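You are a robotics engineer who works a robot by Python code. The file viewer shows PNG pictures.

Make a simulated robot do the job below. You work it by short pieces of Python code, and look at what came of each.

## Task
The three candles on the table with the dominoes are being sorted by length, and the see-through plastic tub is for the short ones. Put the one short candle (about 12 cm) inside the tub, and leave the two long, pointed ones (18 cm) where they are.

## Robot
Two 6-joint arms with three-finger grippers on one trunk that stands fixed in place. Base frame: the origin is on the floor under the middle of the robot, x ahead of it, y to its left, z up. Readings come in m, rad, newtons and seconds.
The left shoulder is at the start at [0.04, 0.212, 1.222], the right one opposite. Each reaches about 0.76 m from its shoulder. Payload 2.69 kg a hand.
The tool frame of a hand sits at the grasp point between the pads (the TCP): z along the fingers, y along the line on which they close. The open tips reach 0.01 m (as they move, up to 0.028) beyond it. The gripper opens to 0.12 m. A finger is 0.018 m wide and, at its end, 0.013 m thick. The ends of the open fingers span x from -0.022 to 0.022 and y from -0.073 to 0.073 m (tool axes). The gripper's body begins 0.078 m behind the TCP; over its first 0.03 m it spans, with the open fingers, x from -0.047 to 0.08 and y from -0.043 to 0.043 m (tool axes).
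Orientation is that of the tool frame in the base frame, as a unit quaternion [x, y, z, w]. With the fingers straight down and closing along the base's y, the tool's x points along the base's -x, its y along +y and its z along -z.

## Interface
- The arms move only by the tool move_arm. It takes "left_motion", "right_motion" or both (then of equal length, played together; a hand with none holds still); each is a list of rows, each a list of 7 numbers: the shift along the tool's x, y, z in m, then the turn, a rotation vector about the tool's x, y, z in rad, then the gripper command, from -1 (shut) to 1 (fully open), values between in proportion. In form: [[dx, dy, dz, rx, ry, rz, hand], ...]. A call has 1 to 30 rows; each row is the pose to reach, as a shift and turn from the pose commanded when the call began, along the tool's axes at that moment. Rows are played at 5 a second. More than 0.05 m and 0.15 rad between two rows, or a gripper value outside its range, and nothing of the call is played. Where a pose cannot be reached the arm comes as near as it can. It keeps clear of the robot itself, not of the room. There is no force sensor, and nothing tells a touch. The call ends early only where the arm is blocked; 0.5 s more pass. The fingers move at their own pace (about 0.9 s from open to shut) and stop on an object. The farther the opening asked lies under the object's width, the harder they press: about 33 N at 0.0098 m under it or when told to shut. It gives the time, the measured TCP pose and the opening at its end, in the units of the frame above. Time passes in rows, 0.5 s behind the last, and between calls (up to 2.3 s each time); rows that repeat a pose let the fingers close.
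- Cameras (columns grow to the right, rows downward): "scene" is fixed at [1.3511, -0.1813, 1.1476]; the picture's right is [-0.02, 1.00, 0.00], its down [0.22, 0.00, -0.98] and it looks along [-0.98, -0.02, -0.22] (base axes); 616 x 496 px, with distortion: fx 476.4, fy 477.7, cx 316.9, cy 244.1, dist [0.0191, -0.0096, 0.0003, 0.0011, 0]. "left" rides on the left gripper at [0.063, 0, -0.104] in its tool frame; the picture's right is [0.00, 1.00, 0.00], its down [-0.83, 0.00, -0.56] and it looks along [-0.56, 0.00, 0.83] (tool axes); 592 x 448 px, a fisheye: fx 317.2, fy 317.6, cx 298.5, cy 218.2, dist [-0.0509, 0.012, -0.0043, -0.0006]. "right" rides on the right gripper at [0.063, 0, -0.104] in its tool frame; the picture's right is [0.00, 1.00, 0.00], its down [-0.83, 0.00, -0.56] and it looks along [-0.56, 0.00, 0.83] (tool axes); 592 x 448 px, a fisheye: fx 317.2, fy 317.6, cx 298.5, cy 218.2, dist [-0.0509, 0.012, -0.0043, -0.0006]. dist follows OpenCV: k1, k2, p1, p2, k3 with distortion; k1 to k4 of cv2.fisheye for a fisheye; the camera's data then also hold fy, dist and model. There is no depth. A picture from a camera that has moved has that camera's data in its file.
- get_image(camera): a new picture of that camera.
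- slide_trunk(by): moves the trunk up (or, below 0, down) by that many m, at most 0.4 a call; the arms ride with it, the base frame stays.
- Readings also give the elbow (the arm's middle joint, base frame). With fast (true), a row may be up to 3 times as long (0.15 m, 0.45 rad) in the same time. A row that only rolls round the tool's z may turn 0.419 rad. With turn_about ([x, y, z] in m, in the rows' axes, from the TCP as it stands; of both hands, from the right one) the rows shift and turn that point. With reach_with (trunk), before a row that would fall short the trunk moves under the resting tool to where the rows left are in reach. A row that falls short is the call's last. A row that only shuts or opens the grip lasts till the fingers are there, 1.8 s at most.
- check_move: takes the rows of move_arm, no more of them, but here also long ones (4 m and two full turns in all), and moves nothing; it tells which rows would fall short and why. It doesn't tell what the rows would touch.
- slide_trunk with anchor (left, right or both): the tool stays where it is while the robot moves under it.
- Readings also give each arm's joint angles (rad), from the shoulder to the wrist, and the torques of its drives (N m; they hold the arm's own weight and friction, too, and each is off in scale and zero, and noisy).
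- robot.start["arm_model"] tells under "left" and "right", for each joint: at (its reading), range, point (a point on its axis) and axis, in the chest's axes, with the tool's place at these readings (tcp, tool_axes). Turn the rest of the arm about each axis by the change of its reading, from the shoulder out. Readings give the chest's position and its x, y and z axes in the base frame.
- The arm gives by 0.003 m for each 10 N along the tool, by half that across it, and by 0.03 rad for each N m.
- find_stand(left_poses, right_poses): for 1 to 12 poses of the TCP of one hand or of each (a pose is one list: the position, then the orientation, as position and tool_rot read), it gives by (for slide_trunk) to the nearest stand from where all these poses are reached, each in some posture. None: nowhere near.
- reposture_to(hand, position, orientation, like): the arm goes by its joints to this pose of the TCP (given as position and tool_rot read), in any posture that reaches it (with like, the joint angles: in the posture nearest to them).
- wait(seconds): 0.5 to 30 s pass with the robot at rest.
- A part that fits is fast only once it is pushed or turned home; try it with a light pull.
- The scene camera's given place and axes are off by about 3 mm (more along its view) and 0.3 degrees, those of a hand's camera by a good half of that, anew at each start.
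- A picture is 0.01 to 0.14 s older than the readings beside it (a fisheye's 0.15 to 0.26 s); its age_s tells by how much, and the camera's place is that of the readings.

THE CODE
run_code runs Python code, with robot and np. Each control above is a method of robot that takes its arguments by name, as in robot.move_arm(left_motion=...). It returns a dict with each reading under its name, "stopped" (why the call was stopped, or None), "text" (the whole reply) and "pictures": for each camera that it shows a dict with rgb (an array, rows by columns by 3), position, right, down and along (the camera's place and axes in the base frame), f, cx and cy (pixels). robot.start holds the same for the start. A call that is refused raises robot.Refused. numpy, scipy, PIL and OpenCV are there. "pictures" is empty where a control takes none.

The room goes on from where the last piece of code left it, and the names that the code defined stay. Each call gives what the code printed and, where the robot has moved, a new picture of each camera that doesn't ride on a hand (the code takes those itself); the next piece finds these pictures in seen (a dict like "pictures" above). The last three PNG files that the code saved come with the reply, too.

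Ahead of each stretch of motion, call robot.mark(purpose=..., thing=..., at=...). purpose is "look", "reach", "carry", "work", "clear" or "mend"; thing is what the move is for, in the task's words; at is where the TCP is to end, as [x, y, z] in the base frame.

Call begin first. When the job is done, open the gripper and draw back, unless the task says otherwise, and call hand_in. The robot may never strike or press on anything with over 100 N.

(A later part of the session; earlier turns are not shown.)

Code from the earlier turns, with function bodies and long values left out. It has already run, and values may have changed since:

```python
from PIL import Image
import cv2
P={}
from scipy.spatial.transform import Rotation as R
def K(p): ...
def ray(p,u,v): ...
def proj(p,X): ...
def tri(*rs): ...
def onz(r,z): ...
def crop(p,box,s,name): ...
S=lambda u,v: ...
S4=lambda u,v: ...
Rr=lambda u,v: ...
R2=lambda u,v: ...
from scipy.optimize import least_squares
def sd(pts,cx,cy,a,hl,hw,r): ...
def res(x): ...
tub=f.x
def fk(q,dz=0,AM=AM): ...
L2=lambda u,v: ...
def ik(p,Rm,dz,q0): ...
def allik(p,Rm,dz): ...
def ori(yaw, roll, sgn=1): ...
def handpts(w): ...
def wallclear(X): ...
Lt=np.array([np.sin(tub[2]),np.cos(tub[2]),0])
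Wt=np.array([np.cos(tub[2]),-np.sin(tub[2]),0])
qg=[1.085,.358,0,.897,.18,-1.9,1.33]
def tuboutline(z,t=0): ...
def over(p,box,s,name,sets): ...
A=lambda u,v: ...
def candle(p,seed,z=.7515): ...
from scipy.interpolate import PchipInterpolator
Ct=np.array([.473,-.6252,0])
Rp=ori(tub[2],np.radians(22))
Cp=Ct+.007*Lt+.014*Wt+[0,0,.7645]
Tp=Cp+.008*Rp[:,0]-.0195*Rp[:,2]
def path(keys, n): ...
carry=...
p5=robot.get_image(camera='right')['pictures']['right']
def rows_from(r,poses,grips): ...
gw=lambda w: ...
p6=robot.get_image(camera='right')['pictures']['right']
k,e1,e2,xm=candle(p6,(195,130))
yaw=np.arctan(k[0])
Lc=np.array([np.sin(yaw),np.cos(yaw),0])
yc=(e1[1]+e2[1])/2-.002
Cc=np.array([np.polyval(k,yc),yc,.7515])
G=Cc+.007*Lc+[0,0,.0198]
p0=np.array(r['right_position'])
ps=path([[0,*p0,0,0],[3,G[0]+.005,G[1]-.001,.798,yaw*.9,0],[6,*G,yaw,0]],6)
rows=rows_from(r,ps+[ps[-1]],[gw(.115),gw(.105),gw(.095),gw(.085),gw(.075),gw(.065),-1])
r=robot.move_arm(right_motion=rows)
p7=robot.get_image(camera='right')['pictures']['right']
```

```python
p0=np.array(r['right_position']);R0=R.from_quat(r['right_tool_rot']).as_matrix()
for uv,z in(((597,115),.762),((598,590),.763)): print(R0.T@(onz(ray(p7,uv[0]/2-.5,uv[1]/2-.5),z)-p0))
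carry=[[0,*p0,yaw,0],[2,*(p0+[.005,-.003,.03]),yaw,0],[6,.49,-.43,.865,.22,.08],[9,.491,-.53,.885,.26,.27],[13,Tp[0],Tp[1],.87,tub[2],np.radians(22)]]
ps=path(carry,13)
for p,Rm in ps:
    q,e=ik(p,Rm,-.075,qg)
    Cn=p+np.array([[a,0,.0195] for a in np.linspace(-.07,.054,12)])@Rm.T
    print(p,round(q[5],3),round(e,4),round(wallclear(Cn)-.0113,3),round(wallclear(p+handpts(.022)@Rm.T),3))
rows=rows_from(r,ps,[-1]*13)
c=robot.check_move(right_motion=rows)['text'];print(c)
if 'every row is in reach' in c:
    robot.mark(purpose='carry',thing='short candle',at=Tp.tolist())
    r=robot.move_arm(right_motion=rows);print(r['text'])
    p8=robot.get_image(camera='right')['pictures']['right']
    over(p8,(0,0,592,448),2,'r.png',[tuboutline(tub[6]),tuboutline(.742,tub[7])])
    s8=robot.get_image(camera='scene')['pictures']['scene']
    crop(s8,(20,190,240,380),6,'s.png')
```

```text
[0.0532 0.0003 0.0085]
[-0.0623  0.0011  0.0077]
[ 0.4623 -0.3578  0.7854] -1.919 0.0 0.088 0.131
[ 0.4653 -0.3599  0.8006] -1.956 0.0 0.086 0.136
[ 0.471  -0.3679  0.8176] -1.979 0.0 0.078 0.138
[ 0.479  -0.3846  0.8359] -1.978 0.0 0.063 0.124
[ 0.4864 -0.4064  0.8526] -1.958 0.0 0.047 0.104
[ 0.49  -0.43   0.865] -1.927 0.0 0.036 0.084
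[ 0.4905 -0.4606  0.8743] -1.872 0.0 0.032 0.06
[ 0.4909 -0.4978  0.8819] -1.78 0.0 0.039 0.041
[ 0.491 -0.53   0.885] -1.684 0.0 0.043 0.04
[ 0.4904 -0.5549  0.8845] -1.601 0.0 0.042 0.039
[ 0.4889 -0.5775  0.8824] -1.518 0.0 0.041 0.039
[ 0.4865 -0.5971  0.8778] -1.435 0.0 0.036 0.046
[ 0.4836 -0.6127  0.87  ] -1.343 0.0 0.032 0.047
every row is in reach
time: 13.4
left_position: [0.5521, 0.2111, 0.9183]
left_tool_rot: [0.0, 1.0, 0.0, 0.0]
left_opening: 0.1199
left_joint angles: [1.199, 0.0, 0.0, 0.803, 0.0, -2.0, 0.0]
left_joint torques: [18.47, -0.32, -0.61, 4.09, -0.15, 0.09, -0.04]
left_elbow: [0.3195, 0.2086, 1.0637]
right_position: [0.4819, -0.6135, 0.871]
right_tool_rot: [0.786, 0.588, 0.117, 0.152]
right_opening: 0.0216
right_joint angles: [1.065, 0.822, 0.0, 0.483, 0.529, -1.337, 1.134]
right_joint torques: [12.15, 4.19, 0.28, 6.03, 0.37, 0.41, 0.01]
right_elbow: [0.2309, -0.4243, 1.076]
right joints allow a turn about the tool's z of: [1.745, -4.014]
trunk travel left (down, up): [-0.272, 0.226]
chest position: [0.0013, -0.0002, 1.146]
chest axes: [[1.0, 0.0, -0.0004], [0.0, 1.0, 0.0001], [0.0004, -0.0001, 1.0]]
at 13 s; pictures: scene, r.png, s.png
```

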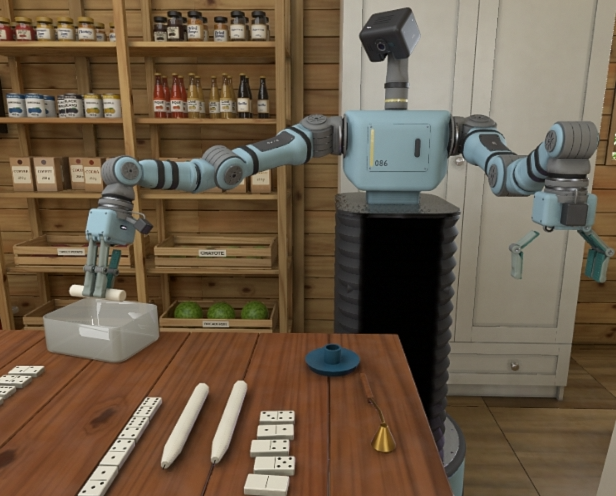

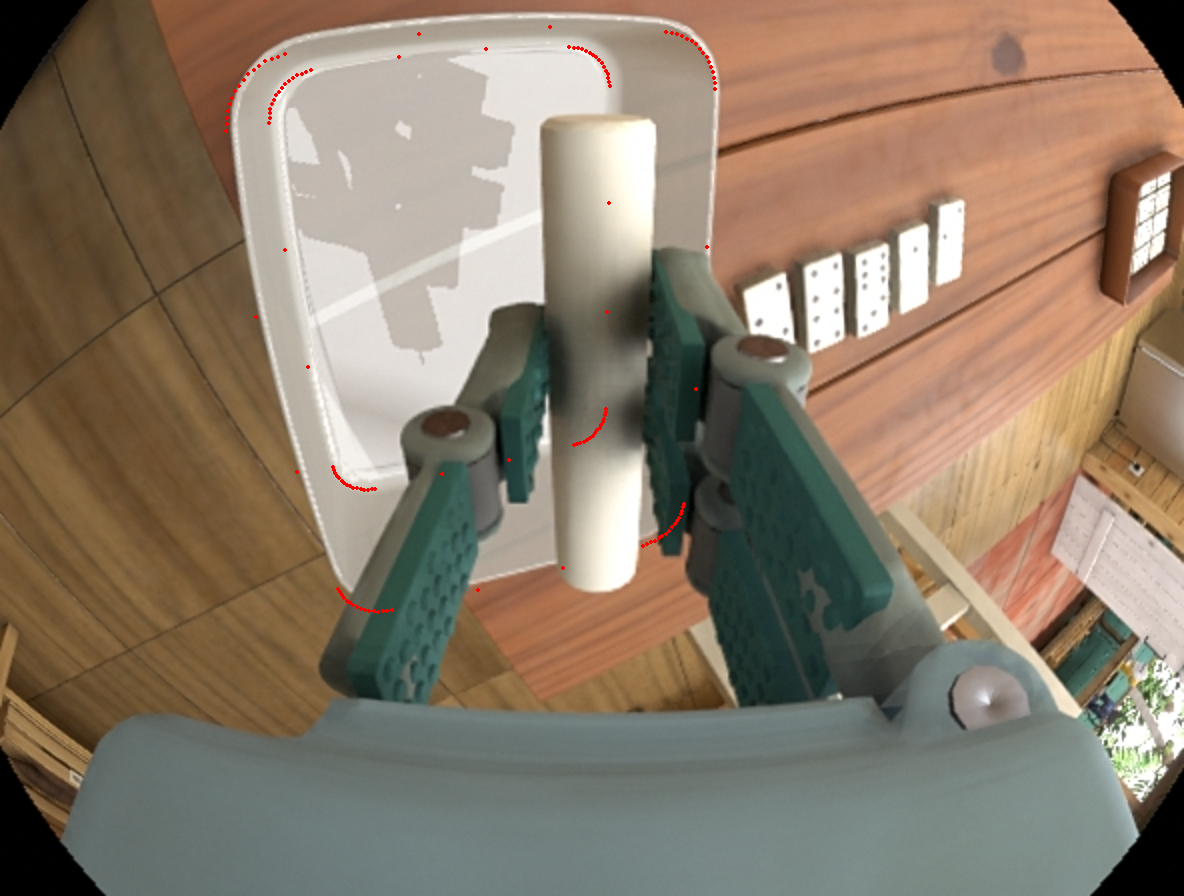

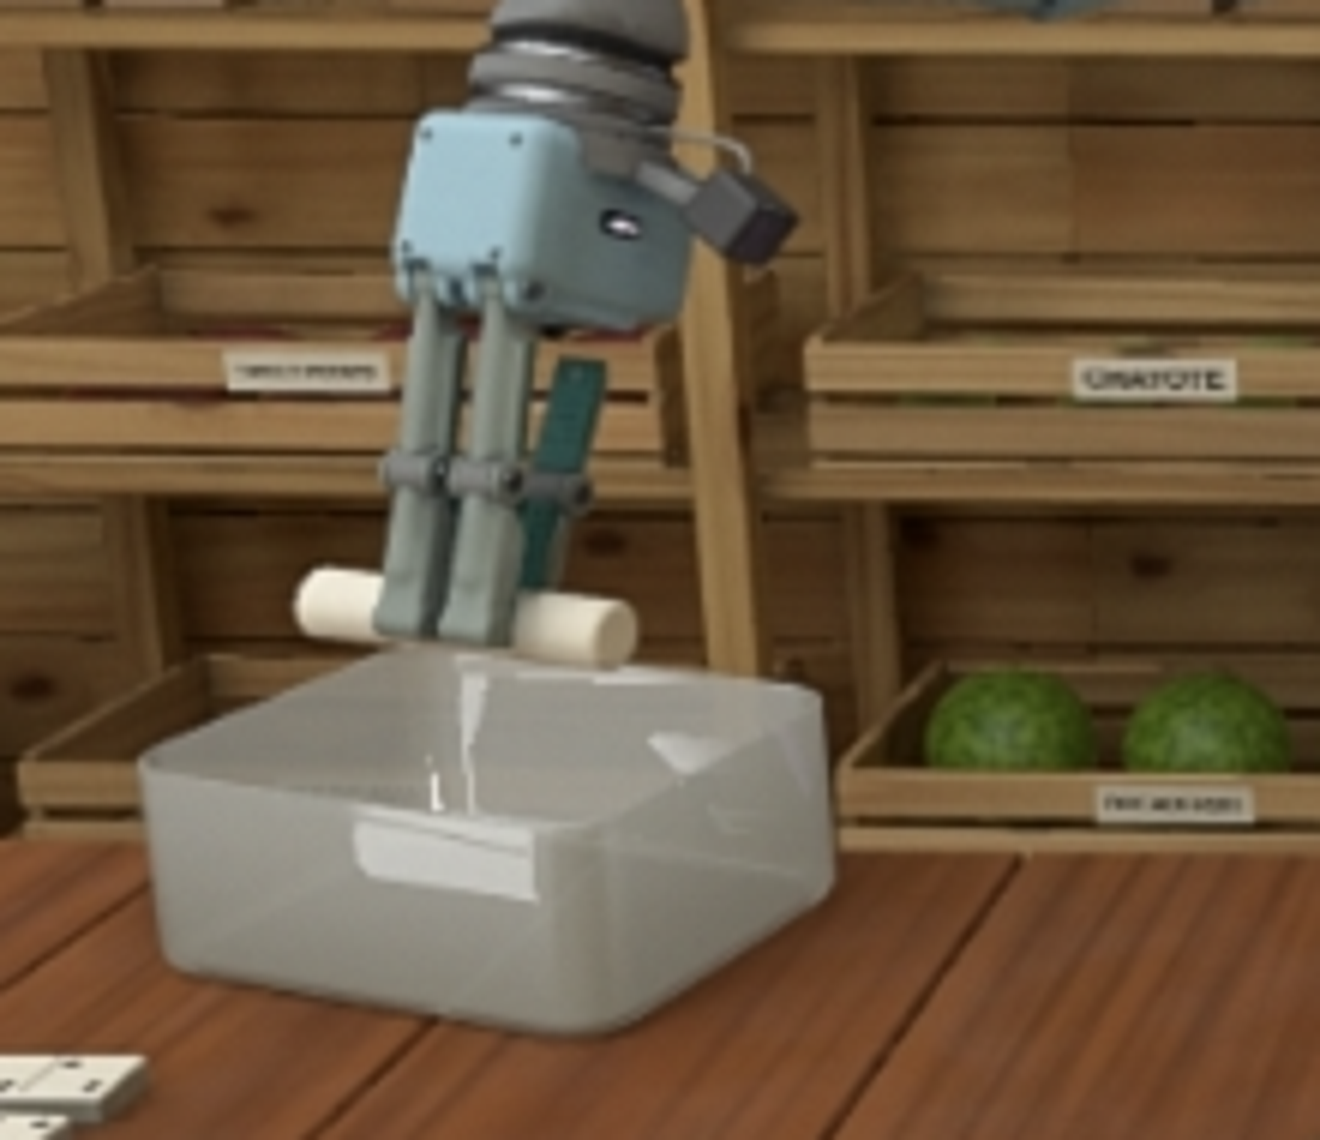

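```python
p0=np.array(r['right_position']);R0=R.from_quat(r['right_tool_rot']).as_matrix()
A8=lambda u,v: ray(p8,u/2-.5,v/2-.5)
rim8=[(232,120),(250,55),(300,32),(420,18),(550,14),(660,17),(700,38),(718,90),(714,200),(245,240),(275,370),(305,480),(335,580),(490,578),(540,565),(650,538)]
X8=np.array([onz(A8(*p),tub[6]) for p in rim8])
f=least_squares(lambda x:sd(X8,*x,*tub[3:6]),tub[:3]);print(tub[:3],f.x,np.abs(f.fun).max())
tub[:3]=f.x
T=p0+[0,0,-.088]
Cn=T+np.array([[a,b,.0195] for a in(-.072,.054) for b in(-.011,.011)])@R0.T
hc=[(wallclear(T+handpts(w)@R0.T),(T+handpts(w)@R0.T)[:,2].min()) for w in(.022,.036)]
print(wallclear(Cn),hc)
if wallclear(Cn)>.008 and hc[1][0]>.008:
    robot.mark(purpose='carry',thing='short candle',at=T.tolist())
    r=robot.slide_trunk(by=-.088);print(r['text'])
    p9=robot.get_image(camera='right')['pictures']['right']
    over(p9,(0,0,592,448),2,'r.png',[])
    crop(robot.get_image(camera='scene')['pictures']['scene'],(20,220,240,380),6,'s.png')
```

```text
[ 0.473  -0.6252  0.2854] [ 0.4751 -0.6216  0.2924] 0.0015388211048270872
0.02321984408730111 [(np.float64(0.01539771675762735), np.float64(0.7482917120751474)), (np.float64(0.0115748177033729), np.float64(0.7452772456771896))]
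time: 14.9
left_position: [0.5515, 0.2125, 0.8327]
left_tool_rot: [0.0, 1.0, 0.0, 0.0]
left_opening: 0.1199
left_joint angles: [1.204, 0.0, 0.0, 0.799, 0.0, -2.004, 0.0]
left_joint torques: [17.4, -0.16, -0.19, 4.25, -0.12, 0.18, -0.1]
left_elbow: [0.3257, 0.2117, 0.9802]
right_position: [0.4835, -0.6126, 0.7825]
right_tool_rot: [0.785, 0.588, 0.117, 0.152]
right_opening: 0.0216
right_joint angles: [1.063, 0.822, 0.0, 0.492, 0.531, -1.344, 1.138]
right_joint torques: [12.04, 3.76, 0.23, 5.95, 0.4, 0.5, -0.05]
right_elbow: [0.2262, -0.4279, 0.9855]
trunk travel left (down, up): [-0.184, 0.314]
chest position: [-0.0009, 0.0005, 1.0574]
chest axes: [[1.0, 0.0, 0.0001], [0.0, 1.0, 0.0001], [-0.0001, -0.0001, 1.0]]
at 15 s; pictures: scene, r.png, s.png
```

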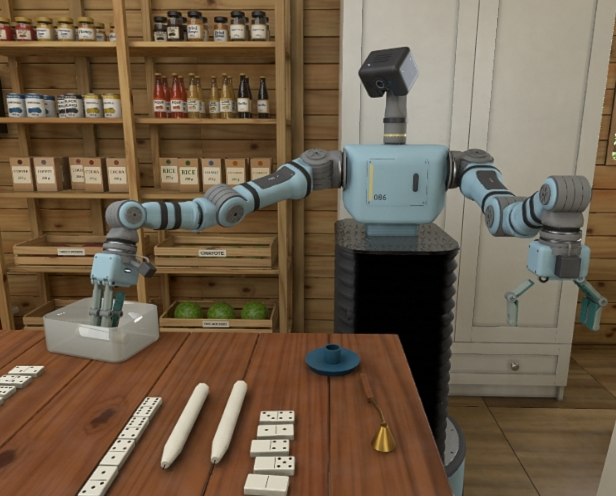

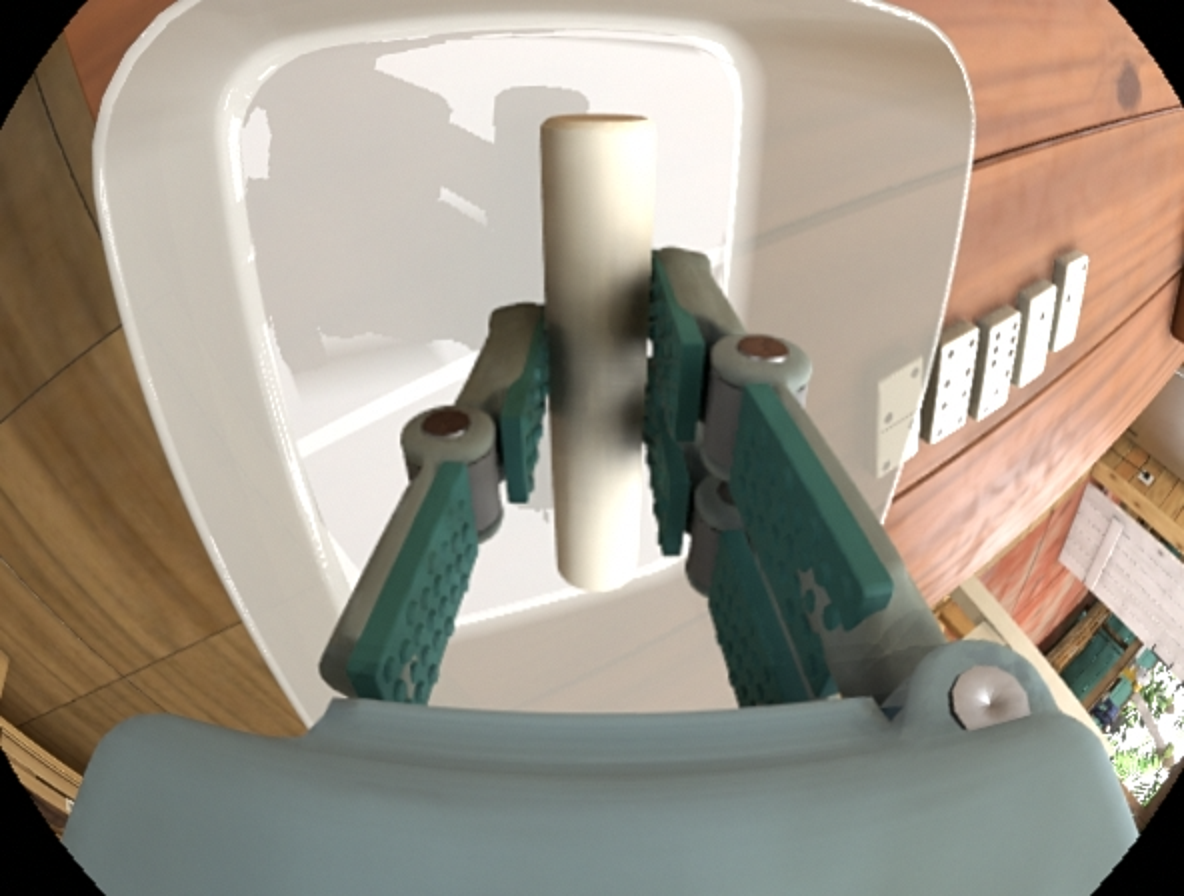

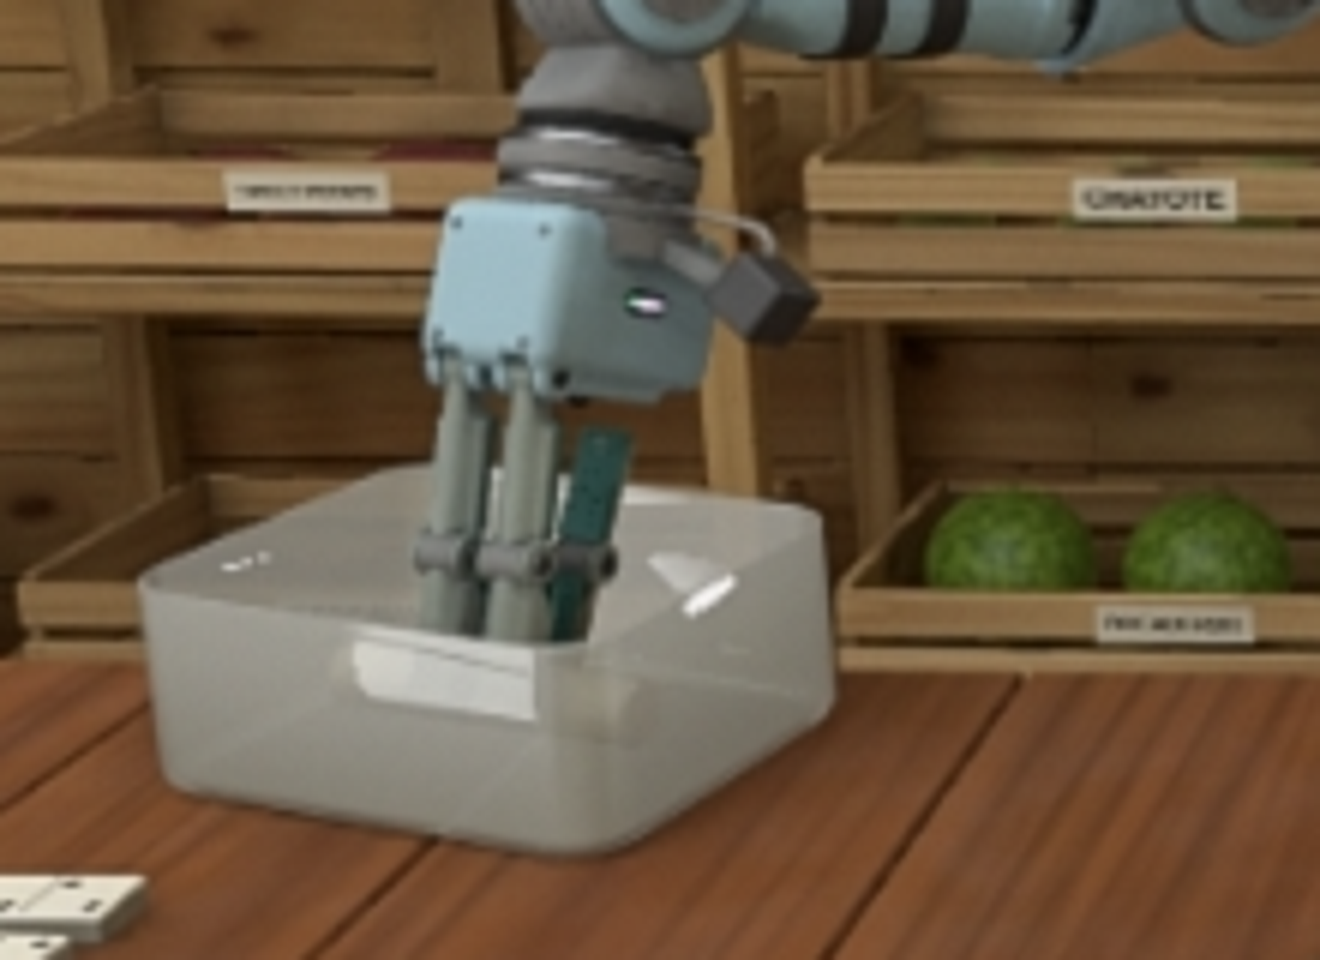

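```python
p0=np.array(r['right_position']);R0=R.from_quat(r['right_tool_rot']).as_matrix()
offs=[[0,0,0],[0,0,0],[0,0,.012],[-.002,.001,.035],[-.005,.003,.065],[-.009,.006,.095],[-.014,.010,.12],[-.018,.014,.135]]
ws=[.029,.037,.037,.037,.037,.06,.09,.12]
ps=[(p0+np.array(o),R0) for o in offs]
for (p,Rm),w in zip(ps,ws):
    q,e=ik(p,Rm,-.163,qg);print(p,q,round(e,4),round(wallclear(p+handpts(w)@Rm.T),3))
rows=rows_from(r,ps,[gw(w) for w in ws])
c=robot.check_move(right_motion=rows)['text'];print(c)
if 'every row is in reach' in c:
    robot.mark(purpose='clear',thing='short candle',at=ps[-1][0].tolist())
    r=robot.move_arm(right_motion=rows);print(r['text'])
    pa=robot.get_image(camera='right')['pictures']['right']
    over(pa,(0,0,592,448),2,'r.png',[tuboutline(tub[6])])
    crop(robot.get_image(camera='scene')['pictures']['scene'],(0,200,450,496),3,'s.png')
```

```text
[ 0.4835 -0.6126  0.7825] [ 1.0514  0.8222  0.      0.5053  0.5373 -1.3448  1.1451] 0.0 0.014
[ 0.4835 -0.6126  0.7825] [ 1.0514  0.8222  0.      0.5053  0.5373 -1.3448  1.1451] 0.0 0.012
[ 0.4835 -0.6126  0.7945] [ 1.0587  0.8293  0.      0.541   0.5335 -1.3843  1.1584] 0.0 0.017
[ 0.4815 -0.6116  0.8175] [ 1.0614  0.8465  0.      0.6258  0.5368 -1.4666  1.1896] 0.0 0.019
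[ 0.4785 -0.6096  0.8475] [ 1.0882  0.8633  0.      0.7047  0.5296 -1.5629  1.2166] 0.0 0.031
[ 0.4745 -0.6066  0.8775] [ 1.1282  0.8754  0.      0.7685  0.5159 -1.6552  1.2358] 0.0 0.037
[ 0.4695 -0.6026  0.9025] [ 1.1598  0.8849  0.      0.8276  0.5079 -1.7361  1.2537] 0.0 0.049
[ 0.4655 -0.5986  0.9175] [ 1.1725  0.8914  0.      0.8749  0.5095 -1.7901  1.2708] 0.0 0.069
every row is in reach
time: 17.4
left_position: [0.5524, 0.2119, 0.8329]
left_tool_rot: [0.001, 1.0, 0.0, 0.0]
left_opening: 0.1199
left_joint angles: [1.203, 0.0, 0.0, 0.799, -0.002, -2.002, 0.0]
left_joint torques: [17.36, 0.48, -0.28, 4.53, -0.12, 0.09, -0.06]
left_elbow: [0.3229, 0.2114, 0.9772]
right_position: [0.466, -0.5991, 0.9176]
right_tool_rot: [0.787, 0.587, 0.114, 0.153]
right_opening: 0.12
right_joint angles: [1.175, 0.888, 0.0, 0.876, 0.501, -1.792, 1.272]
right_joint torques: [11.3, 3.36, 0.34, 5.15, 0.26, 0.52, -0.04]
right_elbow: [0.2199, -0.4406, 1.0117]
right joints allow a turn about the tool's z of: [1.745, -4.189]
trunk travel left (down, up): [-0.184, 0.314]
chest position: [-0.0005, 0.0006, 1.0574]
chest axes: [[1.0, 0.0, -0.0003], [0.0, 1.0, 0.0], [0.0003, 0.0, 1.0]]
at 17 s; pictures: scene, r.png, s.png
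```

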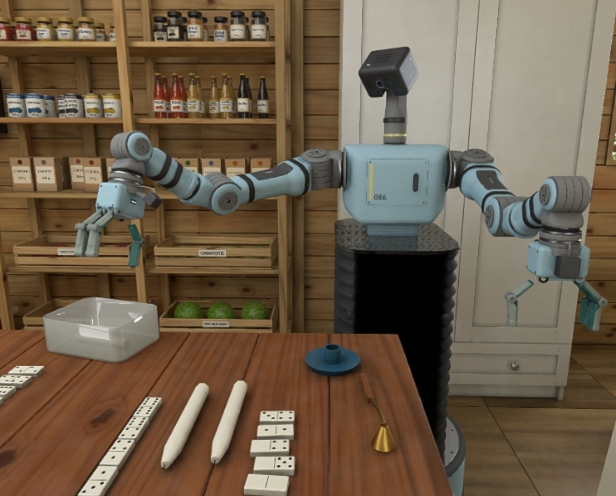

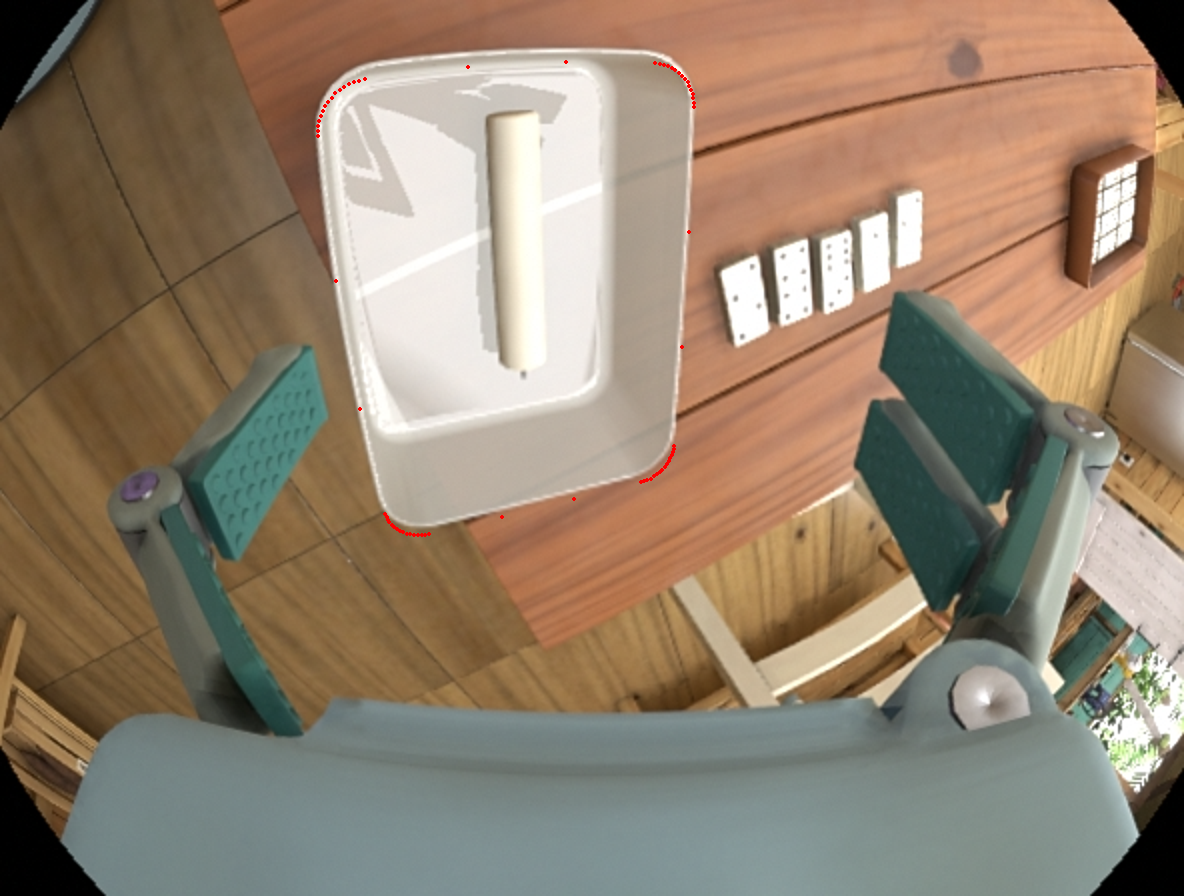

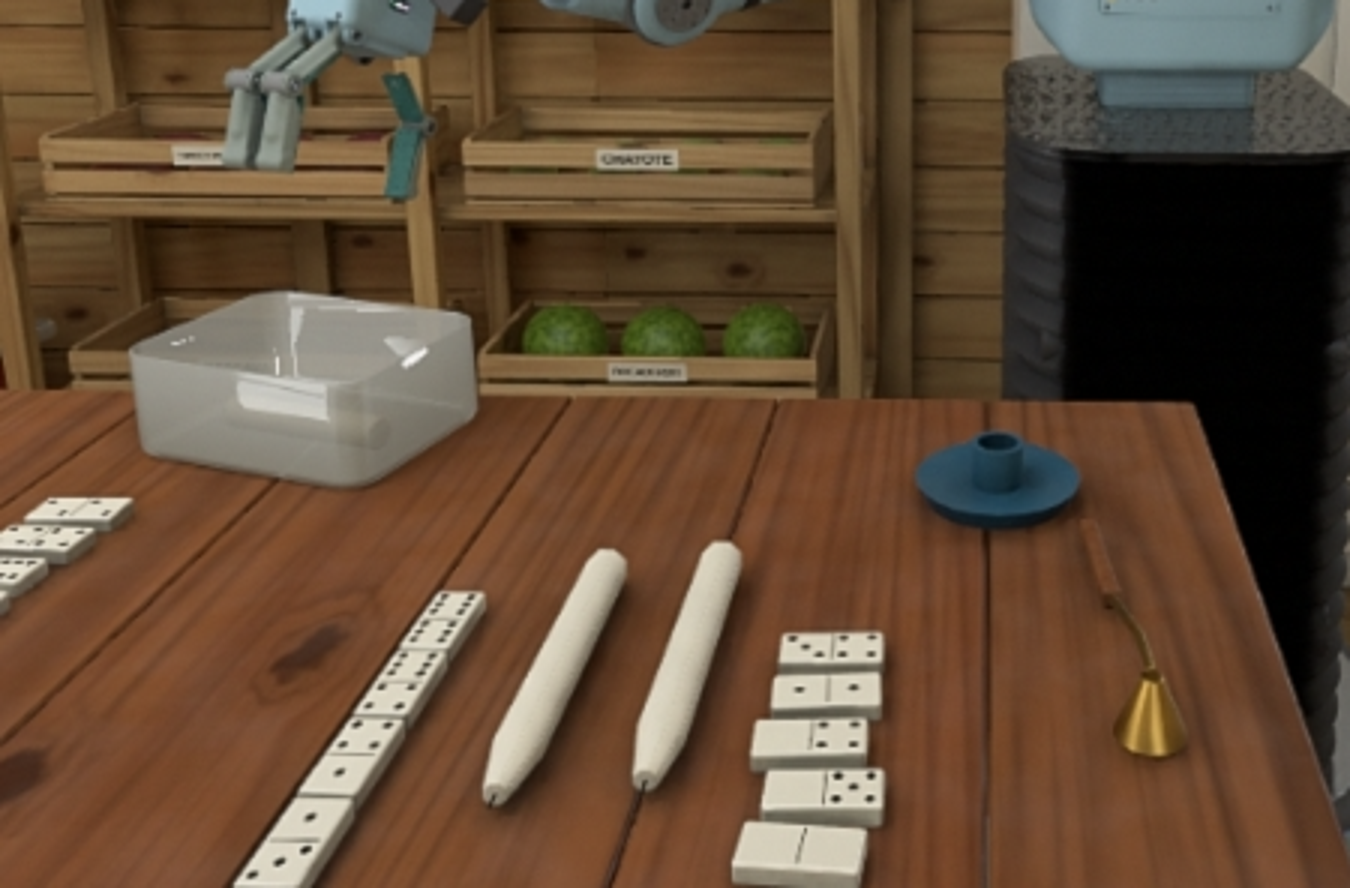

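```python
sb=robot.get_image(camera='scene')['pictures']['scene'];pb=robot.get_image(camera='right')['pictures']['right']
d=np.abs(cv2.GaussianBlur(sb['rgb'],(3,3),0).astype(int)-cv2.GaussianBlur(P['scene']['rgb'],(3,3),0).astype(int)).max(2)
Image.fromarray(np.clip(d[270:]*4,0,255).astype(np.uint8)).resize((1232,452)).save('d.png')
Image.fromarray(pb['rgb']).save('r.png')
```

```text
at 17 s; pictures: d.png, r.png
```

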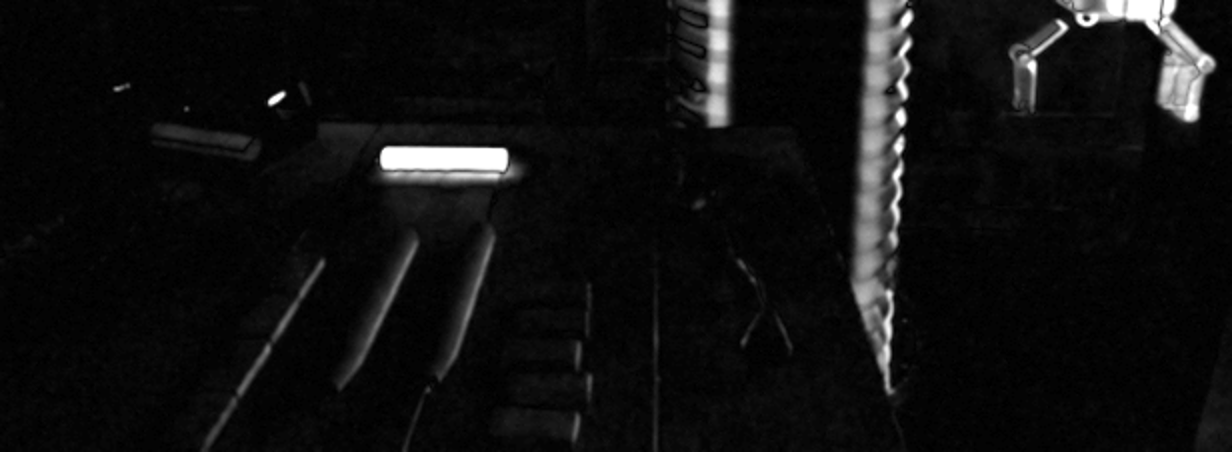

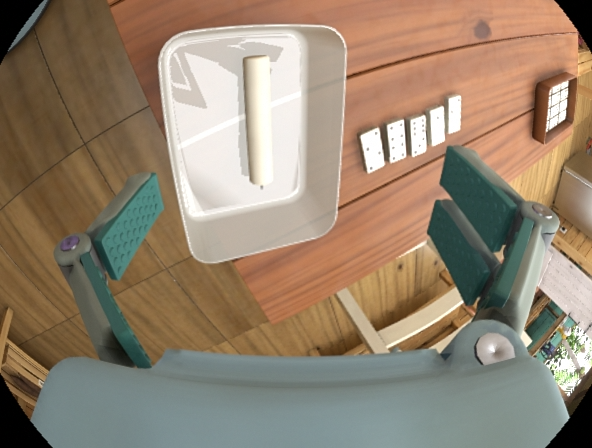

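Request:
hand_in()

```text
Handed in.
```

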